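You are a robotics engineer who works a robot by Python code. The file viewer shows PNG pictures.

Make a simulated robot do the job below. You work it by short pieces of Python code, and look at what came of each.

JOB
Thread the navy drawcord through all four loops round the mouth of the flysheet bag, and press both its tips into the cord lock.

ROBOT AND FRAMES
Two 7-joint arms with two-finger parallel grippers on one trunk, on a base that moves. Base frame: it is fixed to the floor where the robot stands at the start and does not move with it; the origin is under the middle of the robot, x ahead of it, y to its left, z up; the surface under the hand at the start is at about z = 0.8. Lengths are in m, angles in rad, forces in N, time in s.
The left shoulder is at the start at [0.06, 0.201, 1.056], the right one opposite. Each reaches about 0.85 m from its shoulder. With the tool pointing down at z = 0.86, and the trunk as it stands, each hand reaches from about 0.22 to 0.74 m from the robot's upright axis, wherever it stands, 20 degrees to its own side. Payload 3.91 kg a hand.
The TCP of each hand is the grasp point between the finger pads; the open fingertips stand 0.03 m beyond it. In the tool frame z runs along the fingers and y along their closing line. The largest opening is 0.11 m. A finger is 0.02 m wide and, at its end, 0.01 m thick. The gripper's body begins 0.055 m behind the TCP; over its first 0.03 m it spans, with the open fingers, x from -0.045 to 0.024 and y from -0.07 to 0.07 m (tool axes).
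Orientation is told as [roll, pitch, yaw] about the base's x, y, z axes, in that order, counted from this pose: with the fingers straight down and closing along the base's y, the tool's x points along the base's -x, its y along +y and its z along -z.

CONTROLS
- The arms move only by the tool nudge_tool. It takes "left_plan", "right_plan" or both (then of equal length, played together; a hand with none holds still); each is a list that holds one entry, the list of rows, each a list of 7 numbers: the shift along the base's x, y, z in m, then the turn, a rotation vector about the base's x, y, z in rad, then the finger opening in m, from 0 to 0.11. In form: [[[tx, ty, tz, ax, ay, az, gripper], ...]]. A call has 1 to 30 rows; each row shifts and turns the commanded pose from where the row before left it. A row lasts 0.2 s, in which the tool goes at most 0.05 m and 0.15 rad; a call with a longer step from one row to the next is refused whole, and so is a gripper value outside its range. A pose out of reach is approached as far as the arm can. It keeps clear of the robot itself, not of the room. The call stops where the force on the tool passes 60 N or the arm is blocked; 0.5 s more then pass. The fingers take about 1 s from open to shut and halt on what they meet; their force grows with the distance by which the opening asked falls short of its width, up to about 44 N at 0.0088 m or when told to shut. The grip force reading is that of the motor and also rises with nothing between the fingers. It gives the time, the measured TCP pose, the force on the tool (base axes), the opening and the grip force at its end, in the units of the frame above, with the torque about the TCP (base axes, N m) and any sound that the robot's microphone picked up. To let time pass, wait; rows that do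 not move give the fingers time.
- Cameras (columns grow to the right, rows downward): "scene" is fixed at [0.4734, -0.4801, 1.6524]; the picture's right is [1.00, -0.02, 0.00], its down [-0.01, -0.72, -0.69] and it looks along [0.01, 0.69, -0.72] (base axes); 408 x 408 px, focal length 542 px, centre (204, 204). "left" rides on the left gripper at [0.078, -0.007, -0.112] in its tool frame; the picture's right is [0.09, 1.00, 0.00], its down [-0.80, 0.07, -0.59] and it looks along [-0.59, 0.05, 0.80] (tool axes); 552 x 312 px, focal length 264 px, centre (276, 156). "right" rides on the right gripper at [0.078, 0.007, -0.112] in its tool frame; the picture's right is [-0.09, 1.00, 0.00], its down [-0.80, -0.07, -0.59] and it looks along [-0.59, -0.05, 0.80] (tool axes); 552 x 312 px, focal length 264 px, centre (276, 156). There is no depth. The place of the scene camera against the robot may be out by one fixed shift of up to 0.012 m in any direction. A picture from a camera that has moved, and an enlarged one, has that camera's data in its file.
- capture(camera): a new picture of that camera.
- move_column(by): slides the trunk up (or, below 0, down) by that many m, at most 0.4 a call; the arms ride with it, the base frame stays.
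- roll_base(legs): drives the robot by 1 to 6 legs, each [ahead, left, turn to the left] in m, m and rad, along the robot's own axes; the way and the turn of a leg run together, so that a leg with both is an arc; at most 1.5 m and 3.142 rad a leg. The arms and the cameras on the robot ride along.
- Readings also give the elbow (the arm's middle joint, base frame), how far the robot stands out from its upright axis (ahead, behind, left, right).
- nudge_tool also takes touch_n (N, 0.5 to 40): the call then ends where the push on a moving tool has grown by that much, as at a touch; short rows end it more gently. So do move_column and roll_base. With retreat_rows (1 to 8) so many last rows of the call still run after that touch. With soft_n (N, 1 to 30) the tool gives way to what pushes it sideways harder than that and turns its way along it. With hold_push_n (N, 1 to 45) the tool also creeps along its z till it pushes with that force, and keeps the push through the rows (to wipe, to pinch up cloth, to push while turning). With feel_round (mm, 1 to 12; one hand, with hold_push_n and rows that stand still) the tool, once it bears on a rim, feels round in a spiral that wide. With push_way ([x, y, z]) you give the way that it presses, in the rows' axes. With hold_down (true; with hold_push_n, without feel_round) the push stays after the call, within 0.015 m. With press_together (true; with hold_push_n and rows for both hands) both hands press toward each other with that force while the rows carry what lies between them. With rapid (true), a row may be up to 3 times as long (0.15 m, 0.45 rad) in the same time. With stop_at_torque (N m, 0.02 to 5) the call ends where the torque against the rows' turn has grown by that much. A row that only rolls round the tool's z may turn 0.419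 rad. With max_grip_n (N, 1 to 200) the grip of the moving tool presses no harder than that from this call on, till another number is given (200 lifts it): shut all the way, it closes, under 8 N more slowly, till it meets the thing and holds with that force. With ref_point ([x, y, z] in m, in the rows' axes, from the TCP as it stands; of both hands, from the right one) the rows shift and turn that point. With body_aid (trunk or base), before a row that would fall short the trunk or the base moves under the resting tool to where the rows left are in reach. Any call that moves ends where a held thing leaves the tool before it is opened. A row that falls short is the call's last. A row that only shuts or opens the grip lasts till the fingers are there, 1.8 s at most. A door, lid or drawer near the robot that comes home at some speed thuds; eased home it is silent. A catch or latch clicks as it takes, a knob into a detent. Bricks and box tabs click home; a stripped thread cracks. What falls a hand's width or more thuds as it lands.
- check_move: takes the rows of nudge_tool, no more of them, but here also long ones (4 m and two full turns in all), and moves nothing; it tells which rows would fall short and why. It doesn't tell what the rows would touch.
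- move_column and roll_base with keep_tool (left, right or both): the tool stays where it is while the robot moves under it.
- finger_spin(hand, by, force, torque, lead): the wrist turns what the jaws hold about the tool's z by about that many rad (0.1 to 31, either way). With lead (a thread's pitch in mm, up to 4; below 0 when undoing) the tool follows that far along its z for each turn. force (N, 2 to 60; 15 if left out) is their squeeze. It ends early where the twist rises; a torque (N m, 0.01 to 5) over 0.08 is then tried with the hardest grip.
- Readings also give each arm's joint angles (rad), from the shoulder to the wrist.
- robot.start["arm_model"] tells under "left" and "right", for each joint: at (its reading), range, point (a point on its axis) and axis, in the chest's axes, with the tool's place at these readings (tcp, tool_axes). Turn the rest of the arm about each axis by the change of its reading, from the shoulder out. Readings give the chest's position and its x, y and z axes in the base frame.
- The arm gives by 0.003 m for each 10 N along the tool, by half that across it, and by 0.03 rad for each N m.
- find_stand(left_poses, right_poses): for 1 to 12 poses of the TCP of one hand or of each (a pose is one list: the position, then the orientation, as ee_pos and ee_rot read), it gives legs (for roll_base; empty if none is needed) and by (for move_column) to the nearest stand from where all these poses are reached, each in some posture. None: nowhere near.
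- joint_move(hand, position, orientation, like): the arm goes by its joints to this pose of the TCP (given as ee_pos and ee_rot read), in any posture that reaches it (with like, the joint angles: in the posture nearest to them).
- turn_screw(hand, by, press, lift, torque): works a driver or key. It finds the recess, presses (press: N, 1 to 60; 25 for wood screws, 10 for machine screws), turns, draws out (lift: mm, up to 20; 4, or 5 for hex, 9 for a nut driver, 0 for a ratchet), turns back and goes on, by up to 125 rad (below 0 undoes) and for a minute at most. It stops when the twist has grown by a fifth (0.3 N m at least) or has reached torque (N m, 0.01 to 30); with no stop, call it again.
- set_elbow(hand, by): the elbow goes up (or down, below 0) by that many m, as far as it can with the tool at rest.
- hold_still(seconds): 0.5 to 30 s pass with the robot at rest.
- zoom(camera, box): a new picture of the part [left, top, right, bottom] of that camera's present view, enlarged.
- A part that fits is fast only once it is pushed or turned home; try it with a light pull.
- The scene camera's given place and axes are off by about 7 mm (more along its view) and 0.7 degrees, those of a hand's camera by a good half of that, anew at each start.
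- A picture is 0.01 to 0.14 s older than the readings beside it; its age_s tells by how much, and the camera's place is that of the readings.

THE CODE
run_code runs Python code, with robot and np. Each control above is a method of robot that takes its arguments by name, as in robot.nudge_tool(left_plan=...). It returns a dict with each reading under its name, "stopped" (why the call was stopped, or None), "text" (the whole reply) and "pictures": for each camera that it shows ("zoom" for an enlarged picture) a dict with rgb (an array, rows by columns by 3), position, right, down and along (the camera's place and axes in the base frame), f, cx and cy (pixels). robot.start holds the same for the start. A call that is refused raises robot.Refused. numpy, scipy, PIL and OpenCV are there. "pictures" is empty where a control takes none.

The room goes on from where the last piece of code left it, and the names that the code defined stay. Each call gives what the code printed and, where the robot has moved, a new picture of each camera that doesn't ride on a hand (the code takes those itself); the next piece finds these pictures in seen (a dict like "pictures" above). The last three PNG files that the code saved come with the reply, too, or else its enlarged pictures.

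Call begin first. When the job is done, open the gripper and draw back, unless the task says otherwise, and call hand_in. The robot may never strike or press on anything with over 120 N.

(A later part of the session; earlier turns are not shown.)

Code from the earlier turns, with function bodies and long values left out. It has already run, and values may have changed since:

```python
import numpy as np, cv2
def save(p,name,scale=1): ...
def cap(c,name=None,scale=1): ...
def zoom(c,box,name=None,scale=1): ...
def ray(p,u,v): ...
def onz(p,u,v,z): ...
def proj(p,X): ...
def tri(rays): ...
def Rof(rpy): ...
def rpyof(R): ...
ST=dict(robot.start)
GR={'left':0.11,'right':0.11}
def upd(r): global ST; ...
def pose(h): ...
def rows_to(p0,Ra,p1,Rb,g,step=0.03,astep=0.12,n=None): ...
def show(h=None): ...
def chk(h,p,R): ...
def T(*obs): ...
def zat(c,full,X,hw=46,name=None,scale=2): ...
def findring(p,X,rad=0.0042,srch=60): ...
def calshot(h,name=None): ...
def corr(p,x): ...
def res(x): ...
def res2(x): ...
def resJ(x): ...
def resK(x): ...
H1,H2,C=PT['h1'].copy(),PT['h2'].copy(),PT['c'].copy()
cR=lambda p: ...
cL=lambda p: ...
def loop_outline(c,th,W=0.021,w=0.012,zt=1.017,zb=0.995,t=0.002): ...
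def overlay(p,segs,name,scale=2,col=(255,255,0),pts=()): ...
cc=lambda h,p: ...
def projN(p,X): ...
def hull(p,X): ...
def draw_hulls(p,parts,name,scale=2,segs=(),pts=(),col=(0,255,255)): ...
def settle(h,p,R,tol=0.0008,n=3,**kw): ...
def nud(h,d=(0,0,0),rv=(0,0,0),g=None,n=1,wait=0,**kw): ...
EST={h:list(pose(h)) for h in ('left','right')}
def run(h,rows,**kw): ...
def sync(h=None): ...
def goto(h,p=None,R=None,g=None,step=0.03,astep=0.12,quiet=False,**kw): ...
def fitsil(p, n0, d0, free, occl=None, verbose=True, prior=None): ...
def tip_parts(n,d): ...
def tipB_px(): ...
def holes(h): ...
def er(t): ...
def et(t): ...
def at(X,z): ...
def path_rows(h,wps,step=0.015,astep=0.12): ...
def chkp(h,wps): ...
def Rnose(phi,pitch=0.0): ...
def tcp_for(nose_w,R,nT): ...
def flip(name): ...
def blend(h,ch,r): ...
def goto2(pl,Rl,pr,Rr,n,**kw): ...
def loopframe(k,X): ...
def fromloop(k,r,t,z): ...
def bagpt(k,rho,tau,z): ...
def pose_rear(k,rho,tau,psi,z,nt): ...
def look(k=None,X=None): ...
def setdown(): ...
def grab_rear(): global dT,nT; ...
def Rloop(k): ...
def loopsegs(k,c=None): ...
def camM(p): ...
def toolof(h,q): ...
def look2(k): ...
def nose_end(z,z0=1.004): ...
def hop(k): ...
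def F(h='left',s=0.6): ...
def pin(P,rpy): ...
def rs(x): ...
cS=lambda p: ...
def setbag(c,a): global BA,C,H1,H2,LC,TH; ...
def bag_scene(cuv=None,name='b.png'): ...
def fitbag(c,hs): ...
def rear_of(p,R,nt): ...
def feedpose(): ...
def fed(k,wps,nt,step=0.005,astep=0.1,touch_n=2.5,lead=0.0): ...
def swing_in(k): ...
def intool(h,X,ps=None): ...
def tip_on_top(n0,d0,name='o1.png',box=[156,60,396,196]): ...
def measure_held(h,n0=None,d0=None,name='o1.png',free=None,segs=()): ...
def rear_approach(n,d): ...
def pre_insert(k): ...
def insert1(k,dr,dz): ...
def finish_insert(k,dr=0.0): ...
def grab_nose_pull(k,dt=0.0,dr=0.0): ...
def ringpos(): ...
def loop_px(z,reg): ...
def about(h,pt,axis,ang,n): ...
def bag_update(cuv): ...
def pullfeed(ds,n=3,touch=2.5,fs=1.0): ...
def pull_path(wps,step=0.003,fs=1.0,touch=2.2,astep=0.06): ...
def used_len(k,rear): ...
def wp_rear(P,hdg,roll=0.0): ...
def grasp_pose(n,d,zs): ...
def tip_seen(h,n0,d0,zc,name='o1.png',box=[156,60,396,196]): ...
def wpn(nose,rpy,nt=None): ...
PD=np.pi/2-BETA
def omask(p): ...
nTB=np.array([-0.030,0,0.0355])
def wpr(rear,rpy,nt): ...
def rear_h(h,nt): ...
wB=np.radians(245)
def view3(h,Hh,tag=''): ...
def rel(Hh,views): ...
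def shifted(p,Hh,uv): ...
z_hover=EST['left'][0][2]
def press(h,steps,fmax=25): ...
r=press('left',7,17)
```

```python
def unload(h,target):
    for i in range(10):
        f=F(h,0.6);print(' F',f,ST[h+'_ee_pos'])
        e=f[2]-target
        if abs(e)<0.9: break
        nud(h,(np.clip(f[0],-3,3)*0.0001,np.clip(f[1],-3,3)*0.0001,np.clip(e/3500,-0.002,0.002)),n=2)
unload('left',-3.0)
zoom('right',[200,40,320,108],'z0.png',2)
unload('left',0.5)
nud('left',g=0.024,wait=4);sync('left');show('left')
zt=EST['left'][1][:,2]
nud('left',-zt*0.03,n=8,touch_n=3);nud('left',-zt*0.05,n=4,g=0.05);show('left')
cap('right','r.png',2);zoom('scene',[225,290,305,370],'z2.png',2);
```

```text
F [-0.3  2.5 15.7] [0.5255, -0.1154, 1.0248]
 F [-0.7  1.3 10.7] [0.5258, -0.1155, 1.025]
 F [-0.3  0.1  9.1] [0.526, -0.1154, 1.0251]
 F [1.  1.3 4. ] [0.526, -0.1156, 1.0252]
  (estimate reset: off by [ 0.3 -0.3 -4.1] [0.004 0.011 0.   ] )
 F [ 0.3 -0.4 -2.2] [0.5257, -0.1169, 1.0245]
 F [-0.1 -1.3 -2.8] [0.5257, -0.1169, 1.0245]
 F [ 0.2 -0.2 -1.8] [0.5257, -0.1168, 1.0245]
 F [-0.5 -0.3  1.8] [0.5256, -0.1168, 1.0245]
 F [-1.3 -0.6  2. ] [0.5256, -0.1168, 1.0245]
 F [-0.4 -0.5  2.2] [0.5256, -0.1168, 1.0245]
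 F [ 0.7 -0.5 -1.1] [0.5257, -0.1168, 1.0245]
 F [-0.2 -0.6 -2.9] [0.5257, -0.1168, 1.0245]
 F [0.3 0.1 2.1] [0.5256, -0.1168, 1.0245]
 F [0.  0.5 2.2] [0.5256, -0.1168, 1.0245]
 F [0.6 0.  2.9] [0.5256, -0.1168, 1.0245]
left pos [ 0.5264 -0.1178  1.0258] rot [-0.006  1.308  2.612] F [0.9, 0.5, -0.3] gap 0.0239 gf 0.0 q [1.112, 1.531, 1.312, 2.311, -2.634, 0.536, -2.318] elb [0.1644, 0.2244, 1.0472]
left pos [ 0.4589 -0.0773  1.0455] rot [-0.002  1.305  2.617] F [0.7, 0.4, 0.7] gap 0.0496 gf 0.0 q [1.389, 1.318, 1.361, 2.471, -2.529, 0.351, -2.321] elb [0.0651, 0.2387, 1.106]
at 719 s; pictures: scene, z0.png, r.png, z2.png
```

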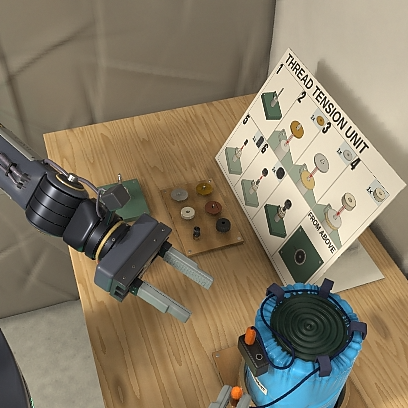

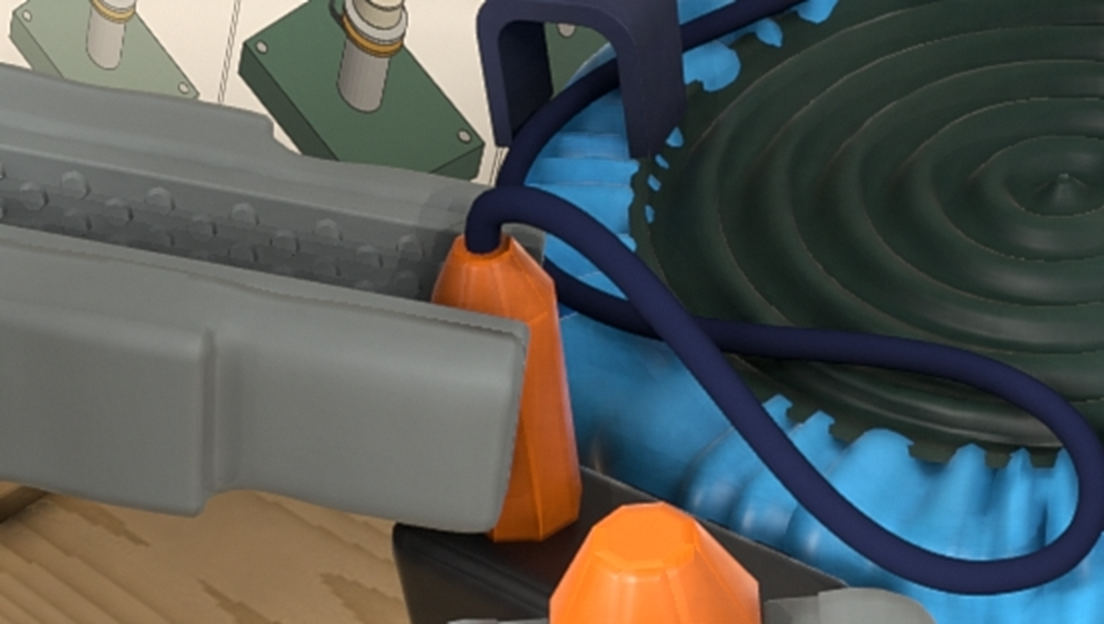

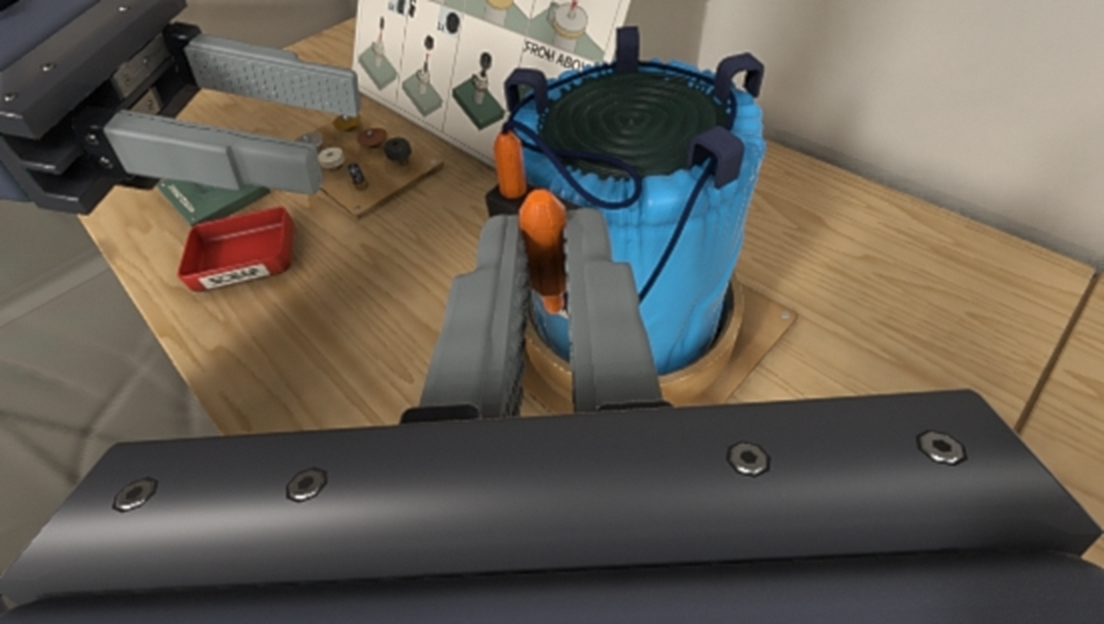

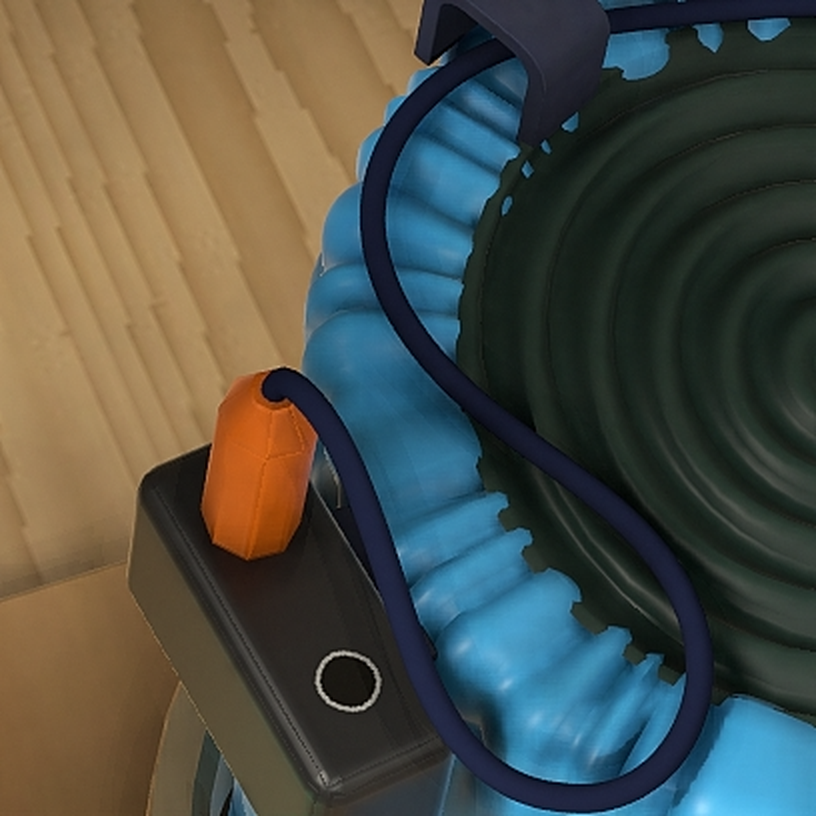

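```python
nud('left',er(np.radians(240))*0.02+np.array([0,0,0.01]),n=3,g=0.07)
RB=[0,PD,wB];sync('right')
W=[wpn([0.53,-0.25,1.11],RB,nTB),wpn([0.58,-0.19,1.145],RB,nTB),wpn([0.625,-0.15,1.11],RB,nTB),wpn([0.625,-0.155,1.06],RB,nTB),wpn([0.595,-0.165,1.035],RB,nTB),wpn(at(H1,1.025),RB,nTB)]
print(chkp('right',W+[wpn(at(H1,0.985),RB,nTB)]))
r=run('right',path_rows('right',W,step=0.007),touch_n=3);show('right')
cap('left','l.png',2);zoom('scene',[225,280,345,400],'z2.png',2);
```

```text
every row is in reach
right pos [ 0.5483 -0.1765  1.0622] rot [-0.005  1.311 -2.016] F [-0.2, 0.2, -0.5] gap 0.0109 gf 29.1 q [0.906, 1.47, 1.342, 2.311, -2.707, 0.684, -2.096] elb [0.5069, -0.6628, 1.0807]
at 736 s; pictures: scene, l.png, z2.png
```

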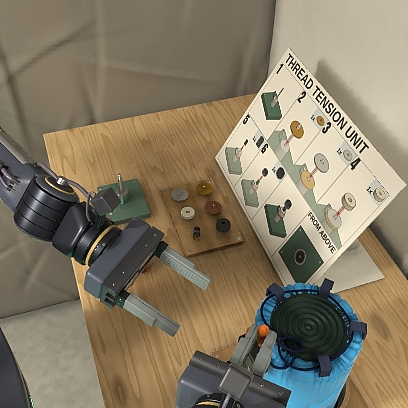

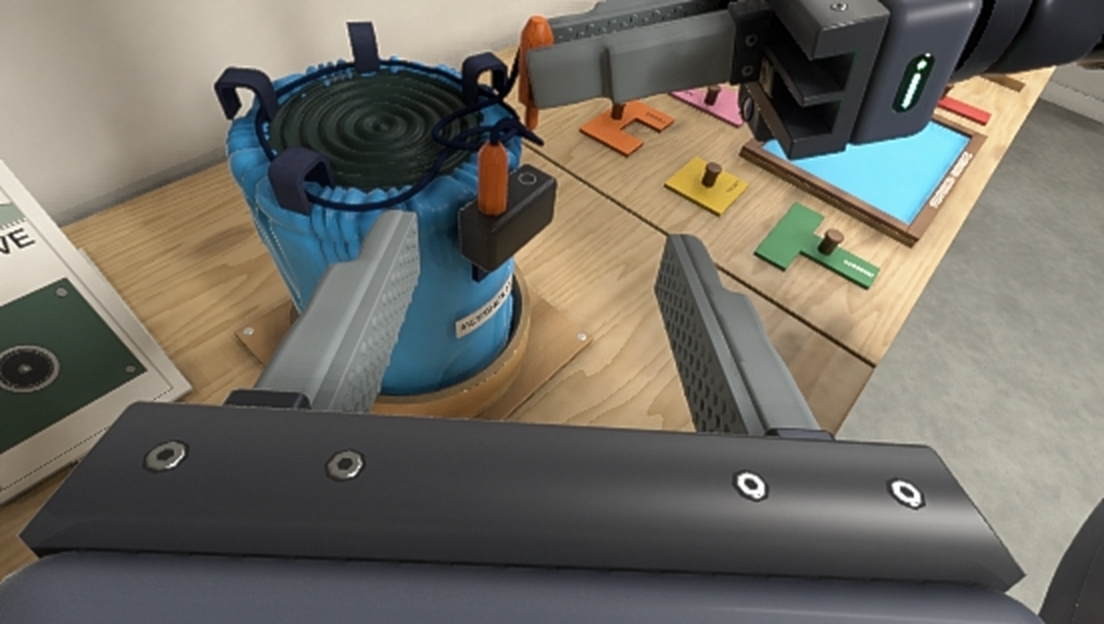

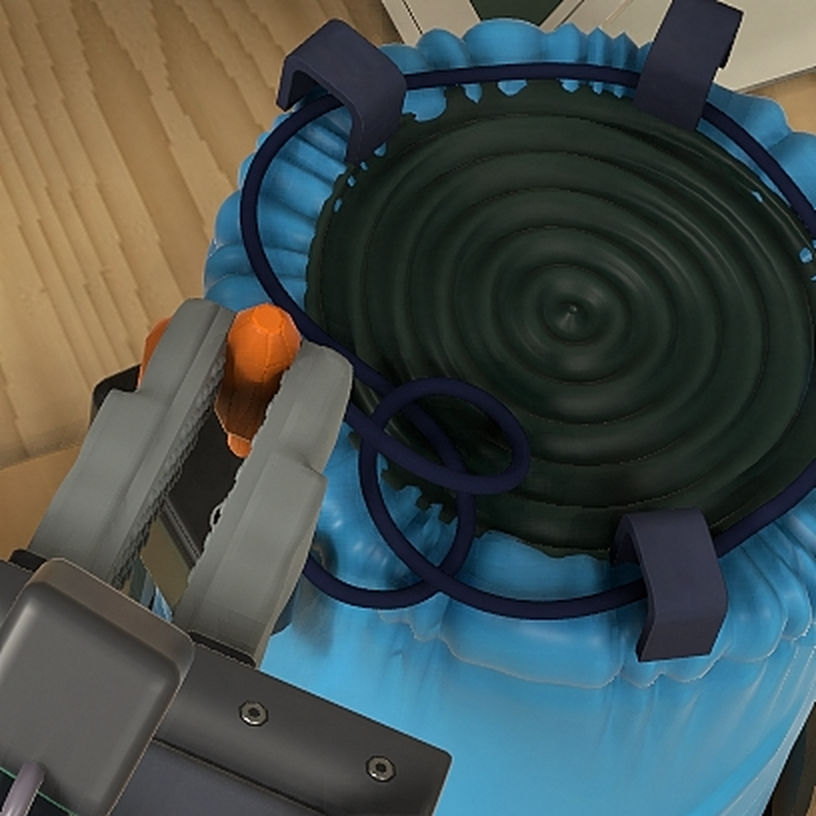

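```python
r=run('right',path_rows('right',[wpn(at(H1,1.007),RB,nTB)],step=0.005),touch_n=3)
show('right')
z1,z2,z3=view3('right',H1)
```

```text
right pos [ 0.55   -0.1749  1.0449] rot [-0.007  1.309 -2.009] F [-0.1, -0.2, 0.6] gap 0.0109 gf 29.4 q [0.937, 1.555, 1.326, 2.293, -2.71, 0.674, -2.19] elb [0.4977, -0.6626, 1.0522]
at 737 s; pictures: scene, z0.png, z1.png, z2.png
```

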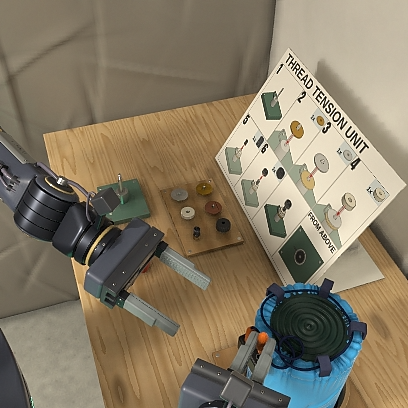

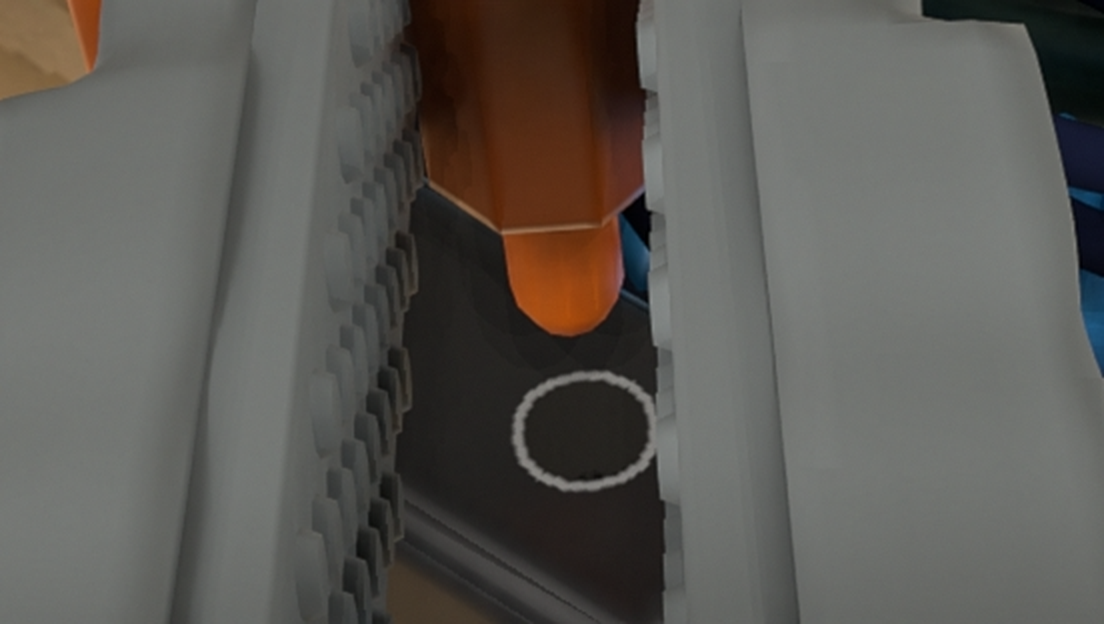

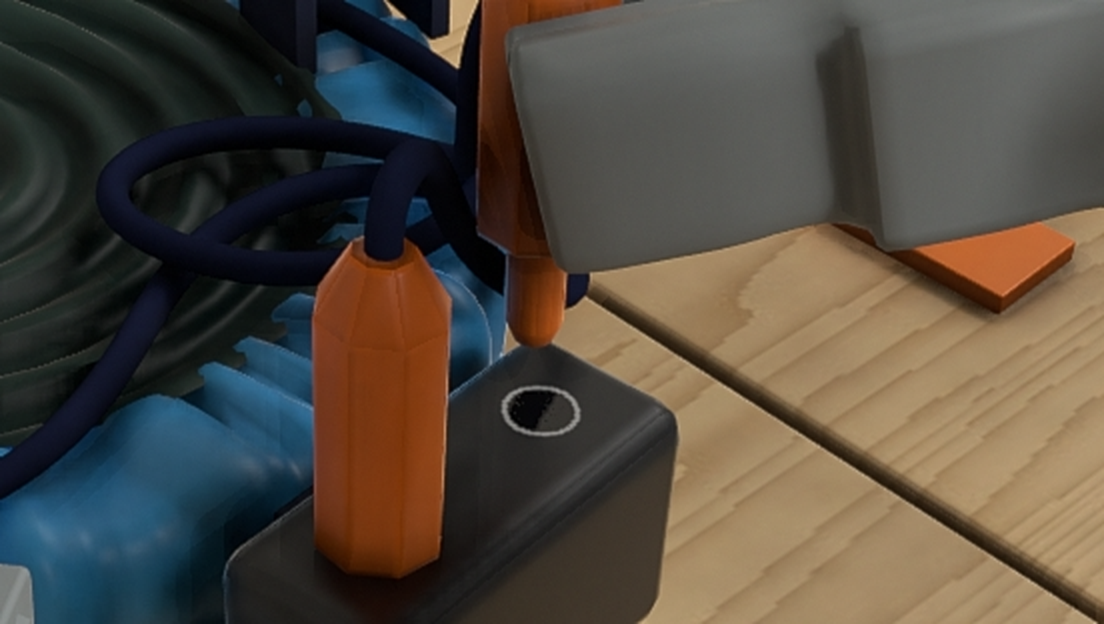

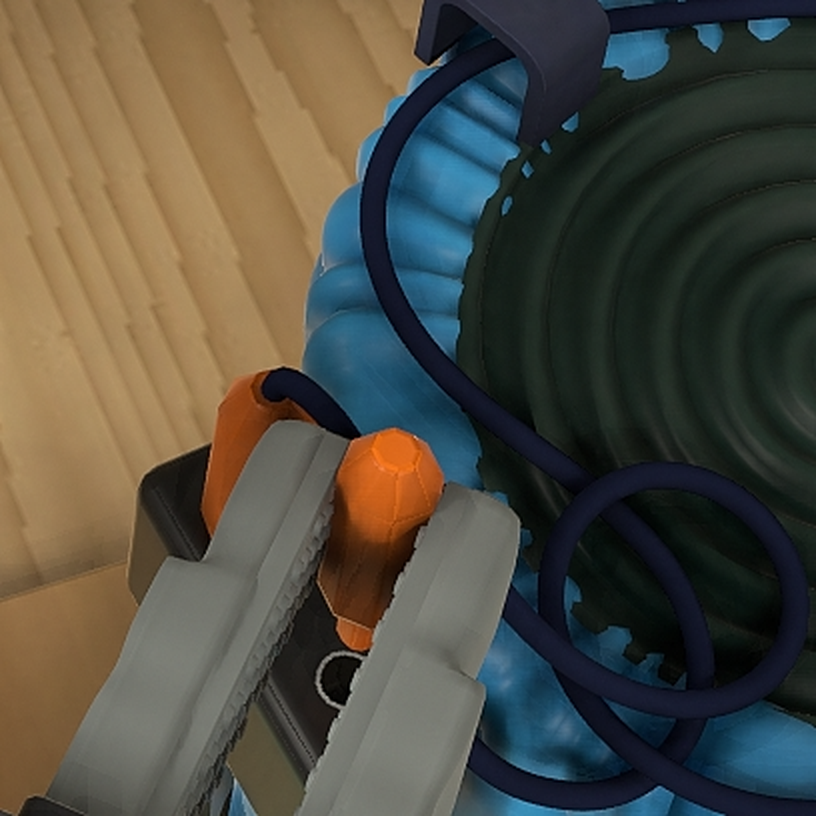

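```python
d=rel(H1,[(z1,(565.5,277),(586,431)),(z2,(536,318.5),(541,411))])
print(d)
```

```text
(array([0.0005, 0.0012, 0.0113]), array([-0.0401,  0.0901, -0.0637, -0.0687]))
at 737 s; pictures: none, as the robot has not moved
```

```python
nud('right',(-0.0005,-0.0012,-0.004),g=0.0,n=2,wait=3,max_grip_n=200)
show('right')
z1,z2,z3=view3('right',H1)
```

```text
right pos [ 0.5489 -0.1783  1.0413] rot [-0.007  1.309 -2.009] F [0.4, -0.4, 0.0] gap 0.0109 gf 29.5 q [0.956, 1.602, 1.344, 2.297, -2.681, 0.688, -2.262] elb [0.4934, -0.6631, 1.0311]
at 738 s; pictures: scene, z0.png, z1.png, z2.png
```

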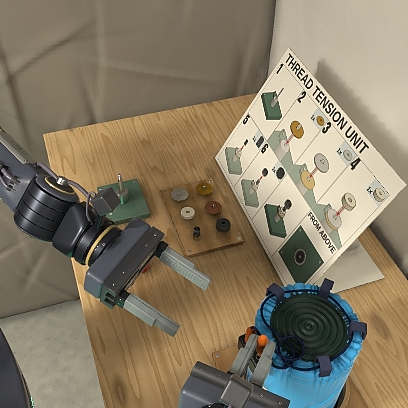

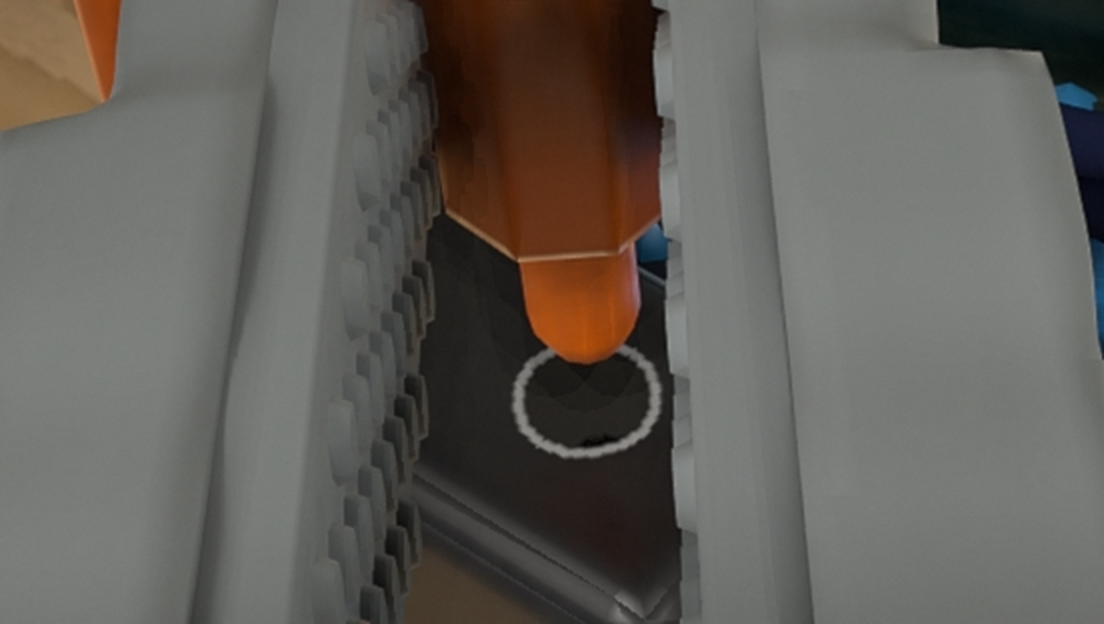

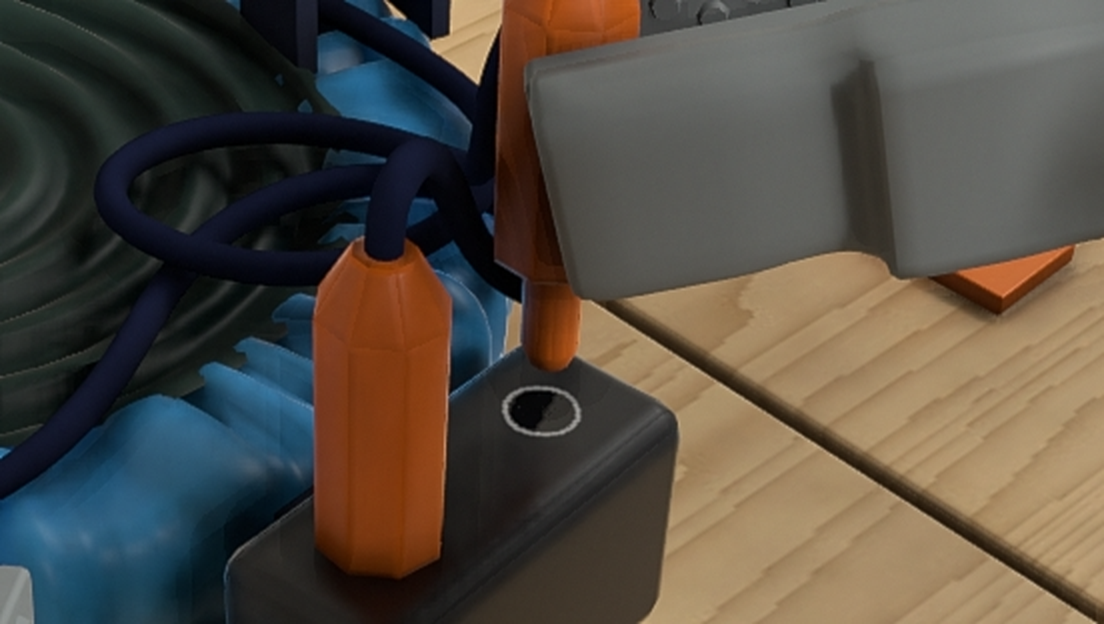

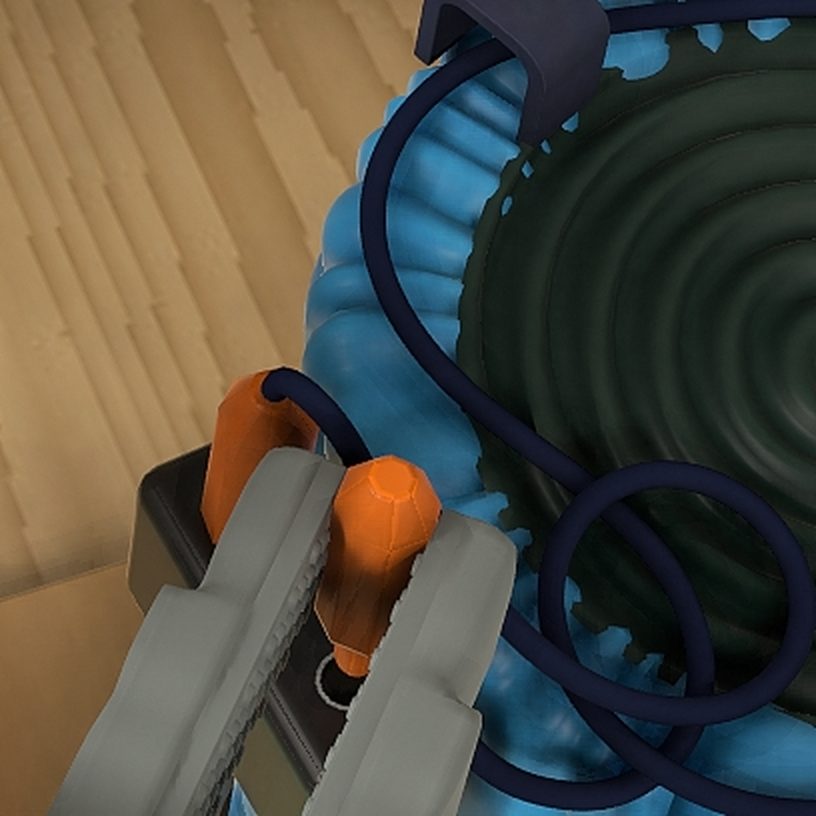

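```python
d=rel(H1,[(z1,(582,304),(587,399)),(z2,(551.5,343),(542,411))])
print(d)
print(F('right',0.8)); show('right'); print(GR, EST['right'])
```

```text
(array([ 0.0002, -0.0005,  0.0082]), array([-0.0644,  0.1418, -0.1017, -0.1088]))
[ 0.4 -0.7 -0.2]
right pos [ 0.5489 -0.1783  1.0413] rot [-0.006  1.308 -2.006] F [0.4, -0.7, -0.2] gap 0.0109 gf 29.7 q [0.956, 1.602, 1.344, 2.297, -2.681, 0.688, -2.262] elb [0.4934, -0.6631, 1.0311]
{'left': 0.07, 'right': 0.0} [array([ 0.5486, -0.1773,  1.0412]), array([[ 0.1095,  0.9071,  0.4065],
       [ 0.2345, -0.421 ,  0.8762],
       [ 0.9659, -0.0007, -0.2588]])]
at 739 s; pictures: scene
```

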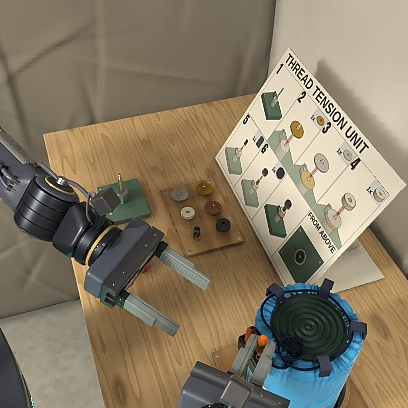

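```python
r=nud('right',(-0.0001,0.0002,-0.006),n=6,wait=1,touch_n=4,max_grip_n=200)
show('right')
z1,z2,z3=view3('right',H1)
```

```text
right pos [ 0.5489 -0.1777  1.0339] rot [-0.006  1.308 -2.006] F [-0.3, 0.3, -0.5] gap 0.0109 gf 29.6 q [0.965, 1.62, 1.326, 2.293, -2.705, 0.682, -2.265] elb [0.4906, -0.6622, 1.0278]
at 741 s; pictures: scene, z0.png, z1.png, z2.png
```

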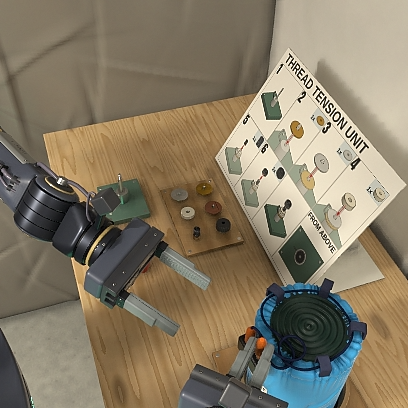

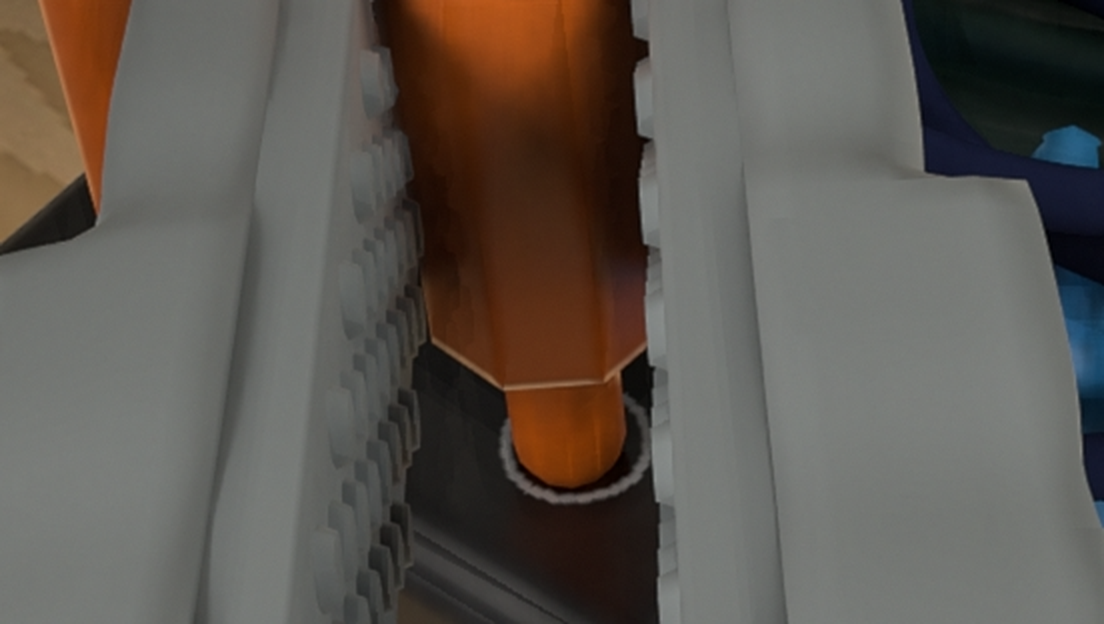

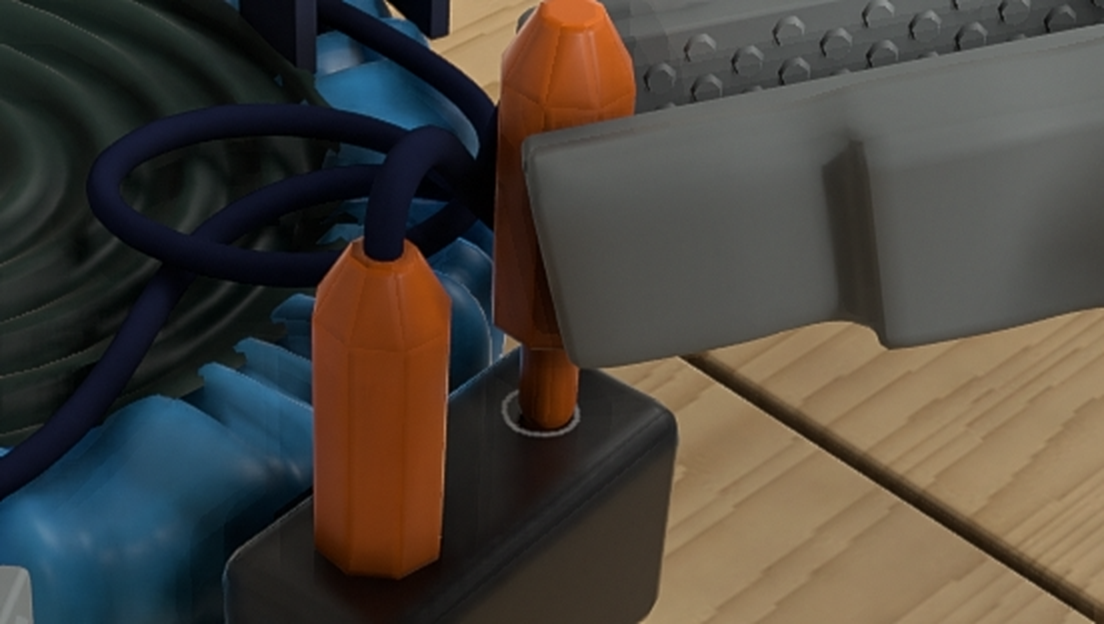

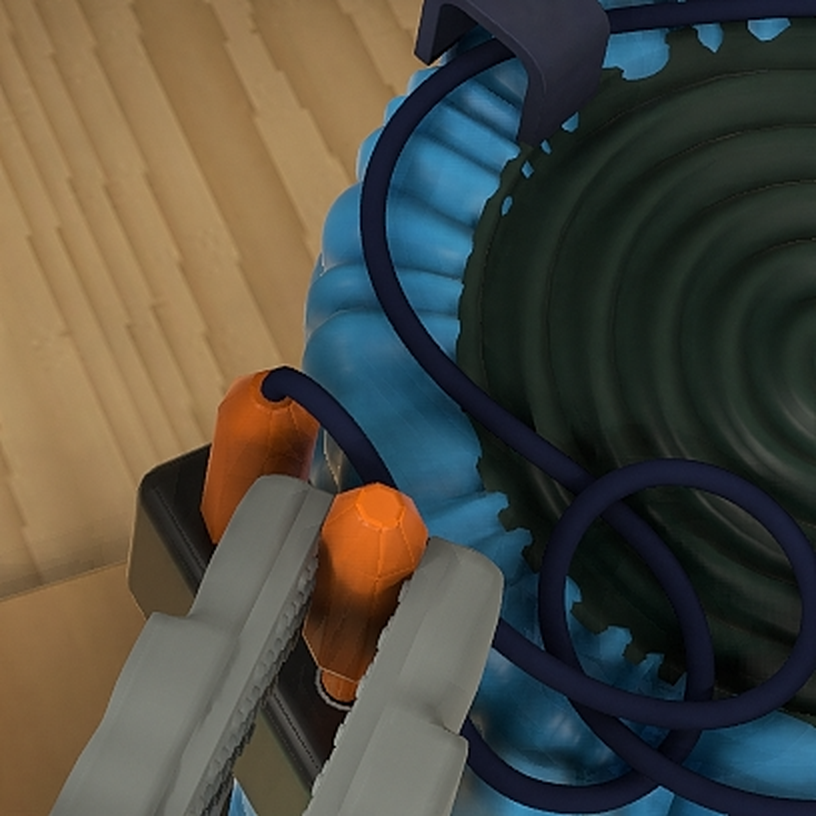

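```python
r=nud('right',(-0.0001,0.0005,-0.003),n=3,touch_n=4)
if not r['stopped']:
    r=nud('right',(0,0,-0.009),n=9,touch_n=4)
print(F('right',0.6)); show('right')
z1,z2,z3=view3('right',H1)
```

```text
STOPPED stopped in row 7 (right hand): the force on the tool changed by as much as was asked; the commanded pose now lies on the row's line, as far along as the tool got
[-1.  -2.6 -1.3]
right pos [ 0.55   -0.1754  1.0265] rot [ 0.002  1.306 -2.003] F [-1.0, -2.6, -1.3] gap 0.0109 gf 29.0 q [0.967, 1.637, 1.309, 2.288, -2.73, 0.684, -2.265] elb [0.4864, -0.6605, 1.0236]
at 744 s; pictures: scene, z0.png, z1.png, z2.png
```

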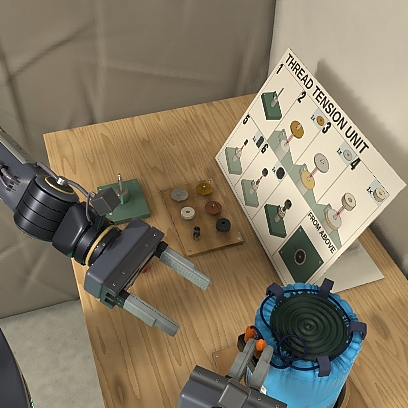

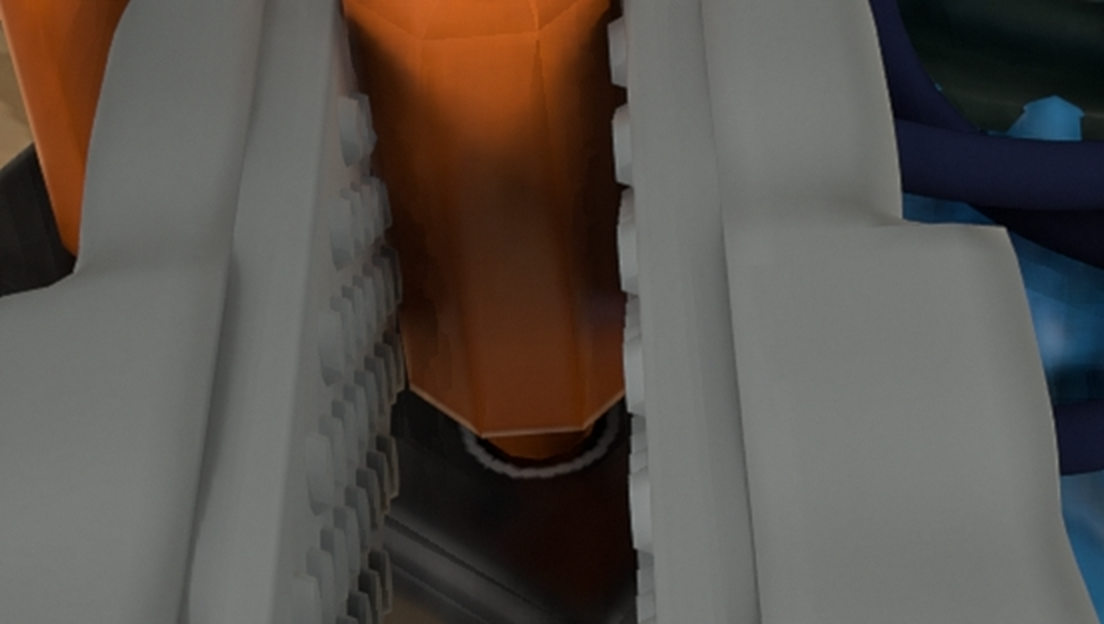

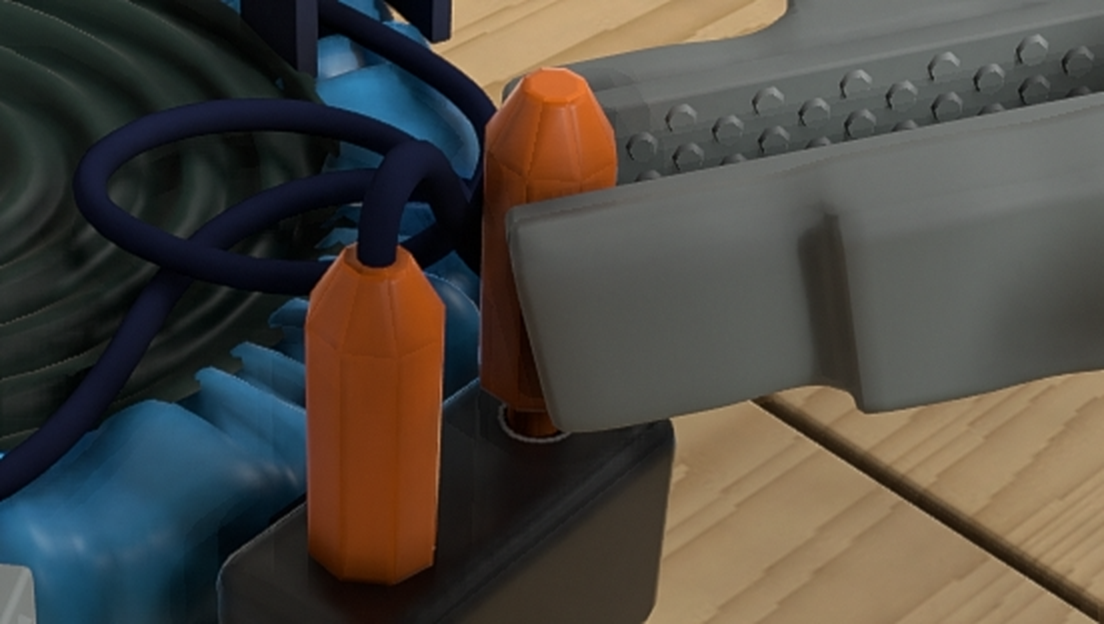

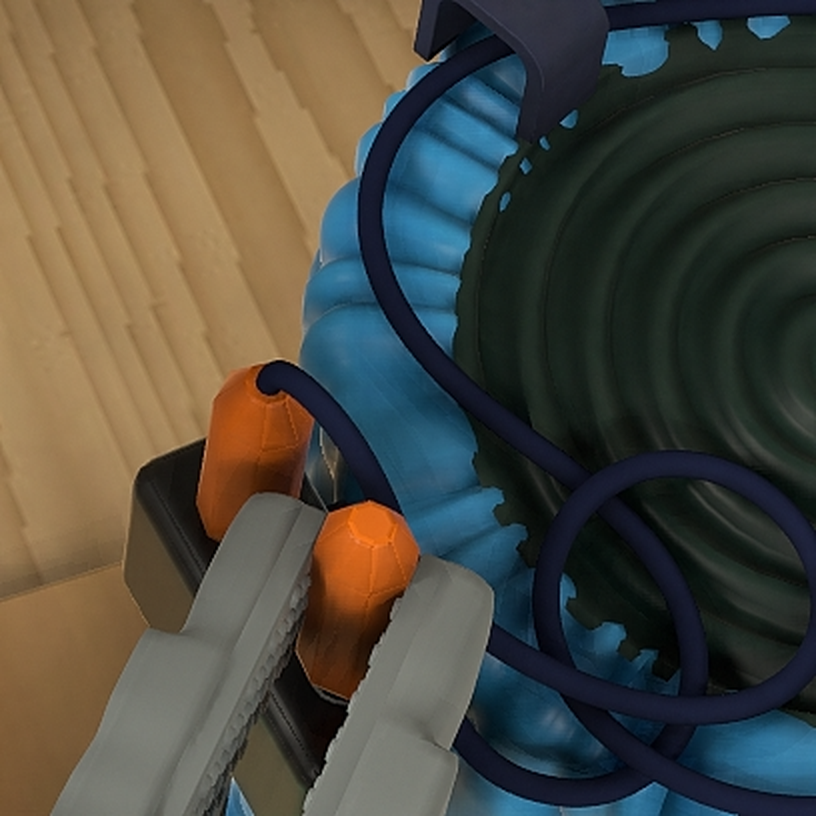

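```python
nud('right',(-0.0004,-0.001,0),n=1,wait=2)
print(F('right',0.6)); show('right')
r=press('right',3,17)
show('right')
z1,z2,z3=view3('right',H1)
```

```text
[0.  0.1 3.4]
right pos [ 0.5499 -0.1756  1.0263] rot [ 0.006  1.312 -1.999] F [0.0, 0.1, 3.4] gap 0.0109 gf 29.2 q [0.977, 1.658, 1.316, 2.29, -2.724, 0.686, -2.293] elb [0.4853, -0.6596, 1.0133]
0 [0.5499, -0.1759, 1.0261] [-0.5  3.3  5.3] [0.17, -0.05, 0.03] 0.0109
1 [0.5486, -0.1753, 1.0267] [2.  2.1 5.8] [0.24, -0.08, 0.02] 0.0109
2 [0.5468, -0.1769, 1.0258] [1.8 3.  8.2] [0.28, -0.18, 0.0] 0.0109
right pos [ 0.5468 -0.1769  1.0258] rot [ 0.016  1.324 -1.989] F [1.8, 3.0, 8.2] gap 0.0109 gf 29.2 q [0.988, 1.67, 1.309, 2.29, -2.744, 0.672, -2.297] elb [0.4836, -0.6652, 1.0106]
at 749 s; pictures: scene, z0.png, z1.png, z2.png
```

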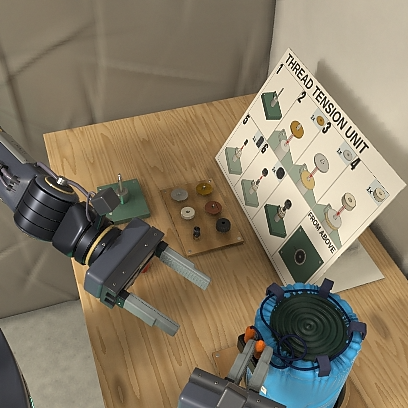

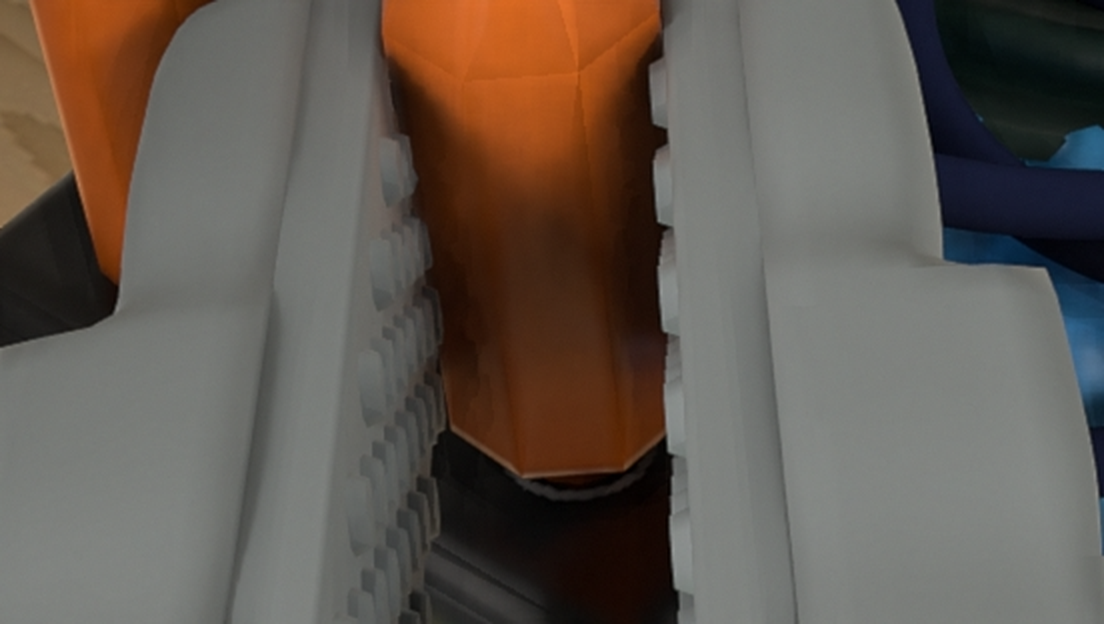

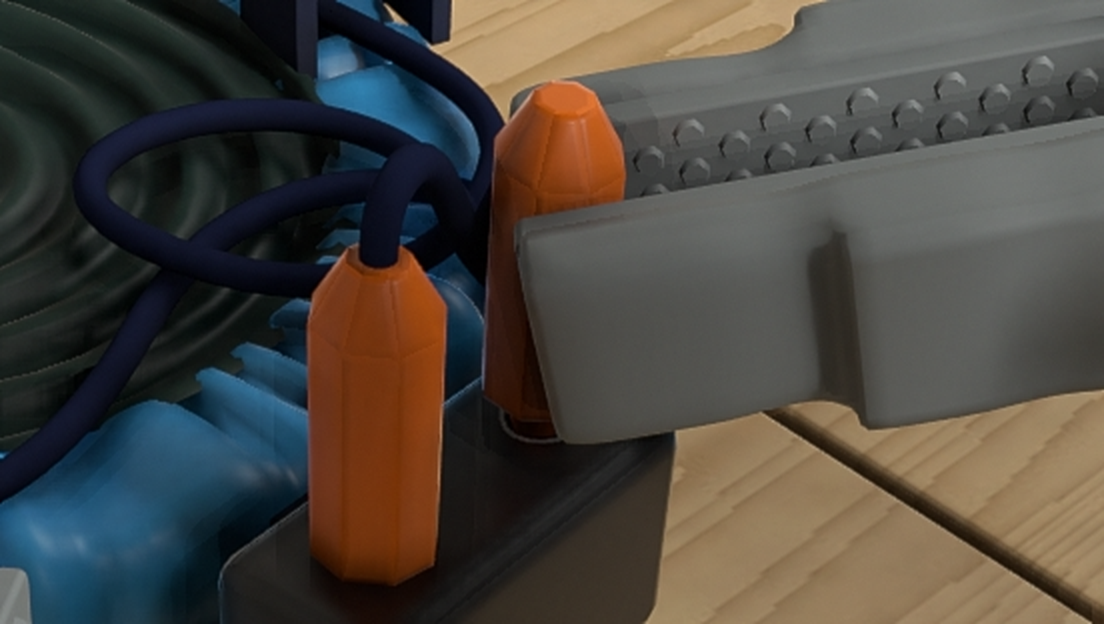

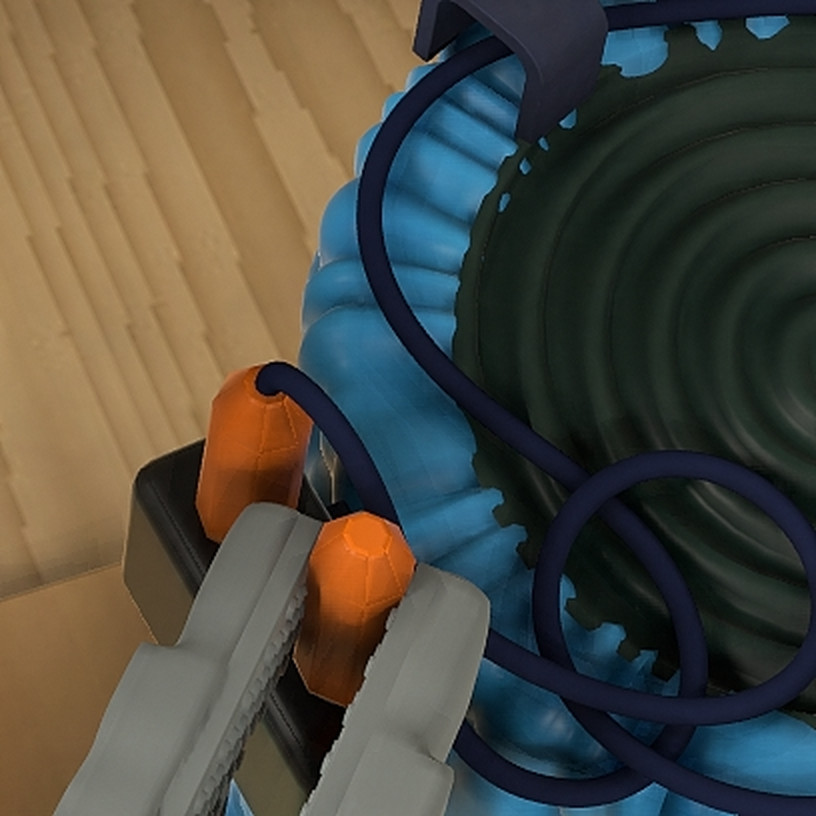

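```python
for i in range(6):
    f=np.array(ST['right_wrist_force'])
    r=nud('right',(np.clip(f[0],-4,4)*0.00025,np.clip(f[1],-4,4)*0.00025,-0.0012),n=3,wait=3,touch_n=18)
    f=np.array(r['right_wrist_force']);print(i,r['right_ee_pos'],f,r['right_moment'],r['right_finger_gap'])
    if r['stopped'] or f[2]>16 or np.hypot(f[0],f[1])>8: break
show('right')
z1,z2,z3=view3('right',H1)
```

```text
(estimate reset: off by [-2.1 -1.1  3.3] [ 0.005 -0.003  0.002] )
0 [0.5469, -0.1768, 1.0257] [0.7 0.9 8.9] [0.27, -0.12, 0.01] 0.0109
1 [0.5481, -0.1758, 1.0238] [-1.   0.8  7.5] [0.23, -0.04, 0.05] 0.0109
  ! heard: snap
2 [0.5481, -0.1768, 1.0227] [-1.3 -0.7  8.4] [0.2, -0.03, 0.02] 0.0109
3 [0.5481, -0.1763, 1.0211] [-0.6  0.2  7.6] [0.19, -0.05, 0.0] 0.0109
4 [0.548, -0.1763, 1.021] [ 0.4  0.4 12.4] [0.21, -0.07, 0.0] 0.0109
5 [0.548, -0.1764, 1.021] [ 2.6 -0.2 14.7] [0.28, -0.09, -0.05] 0.0109
right pos [ 0.548  -0.1764  1.021 ] rot [ 0.014  1.328 -1.987] F [2.6, -0.2, 14.7] gap 0.0109 gf 29.8 q [0.995, 1.679, 1.295, 2.283, -2.758, 0.66, -2.3] elb [0.4795, -0.6652, 1.0065]
at 757 s; pictures: scene, z0.png, z1.png, z2.png
```

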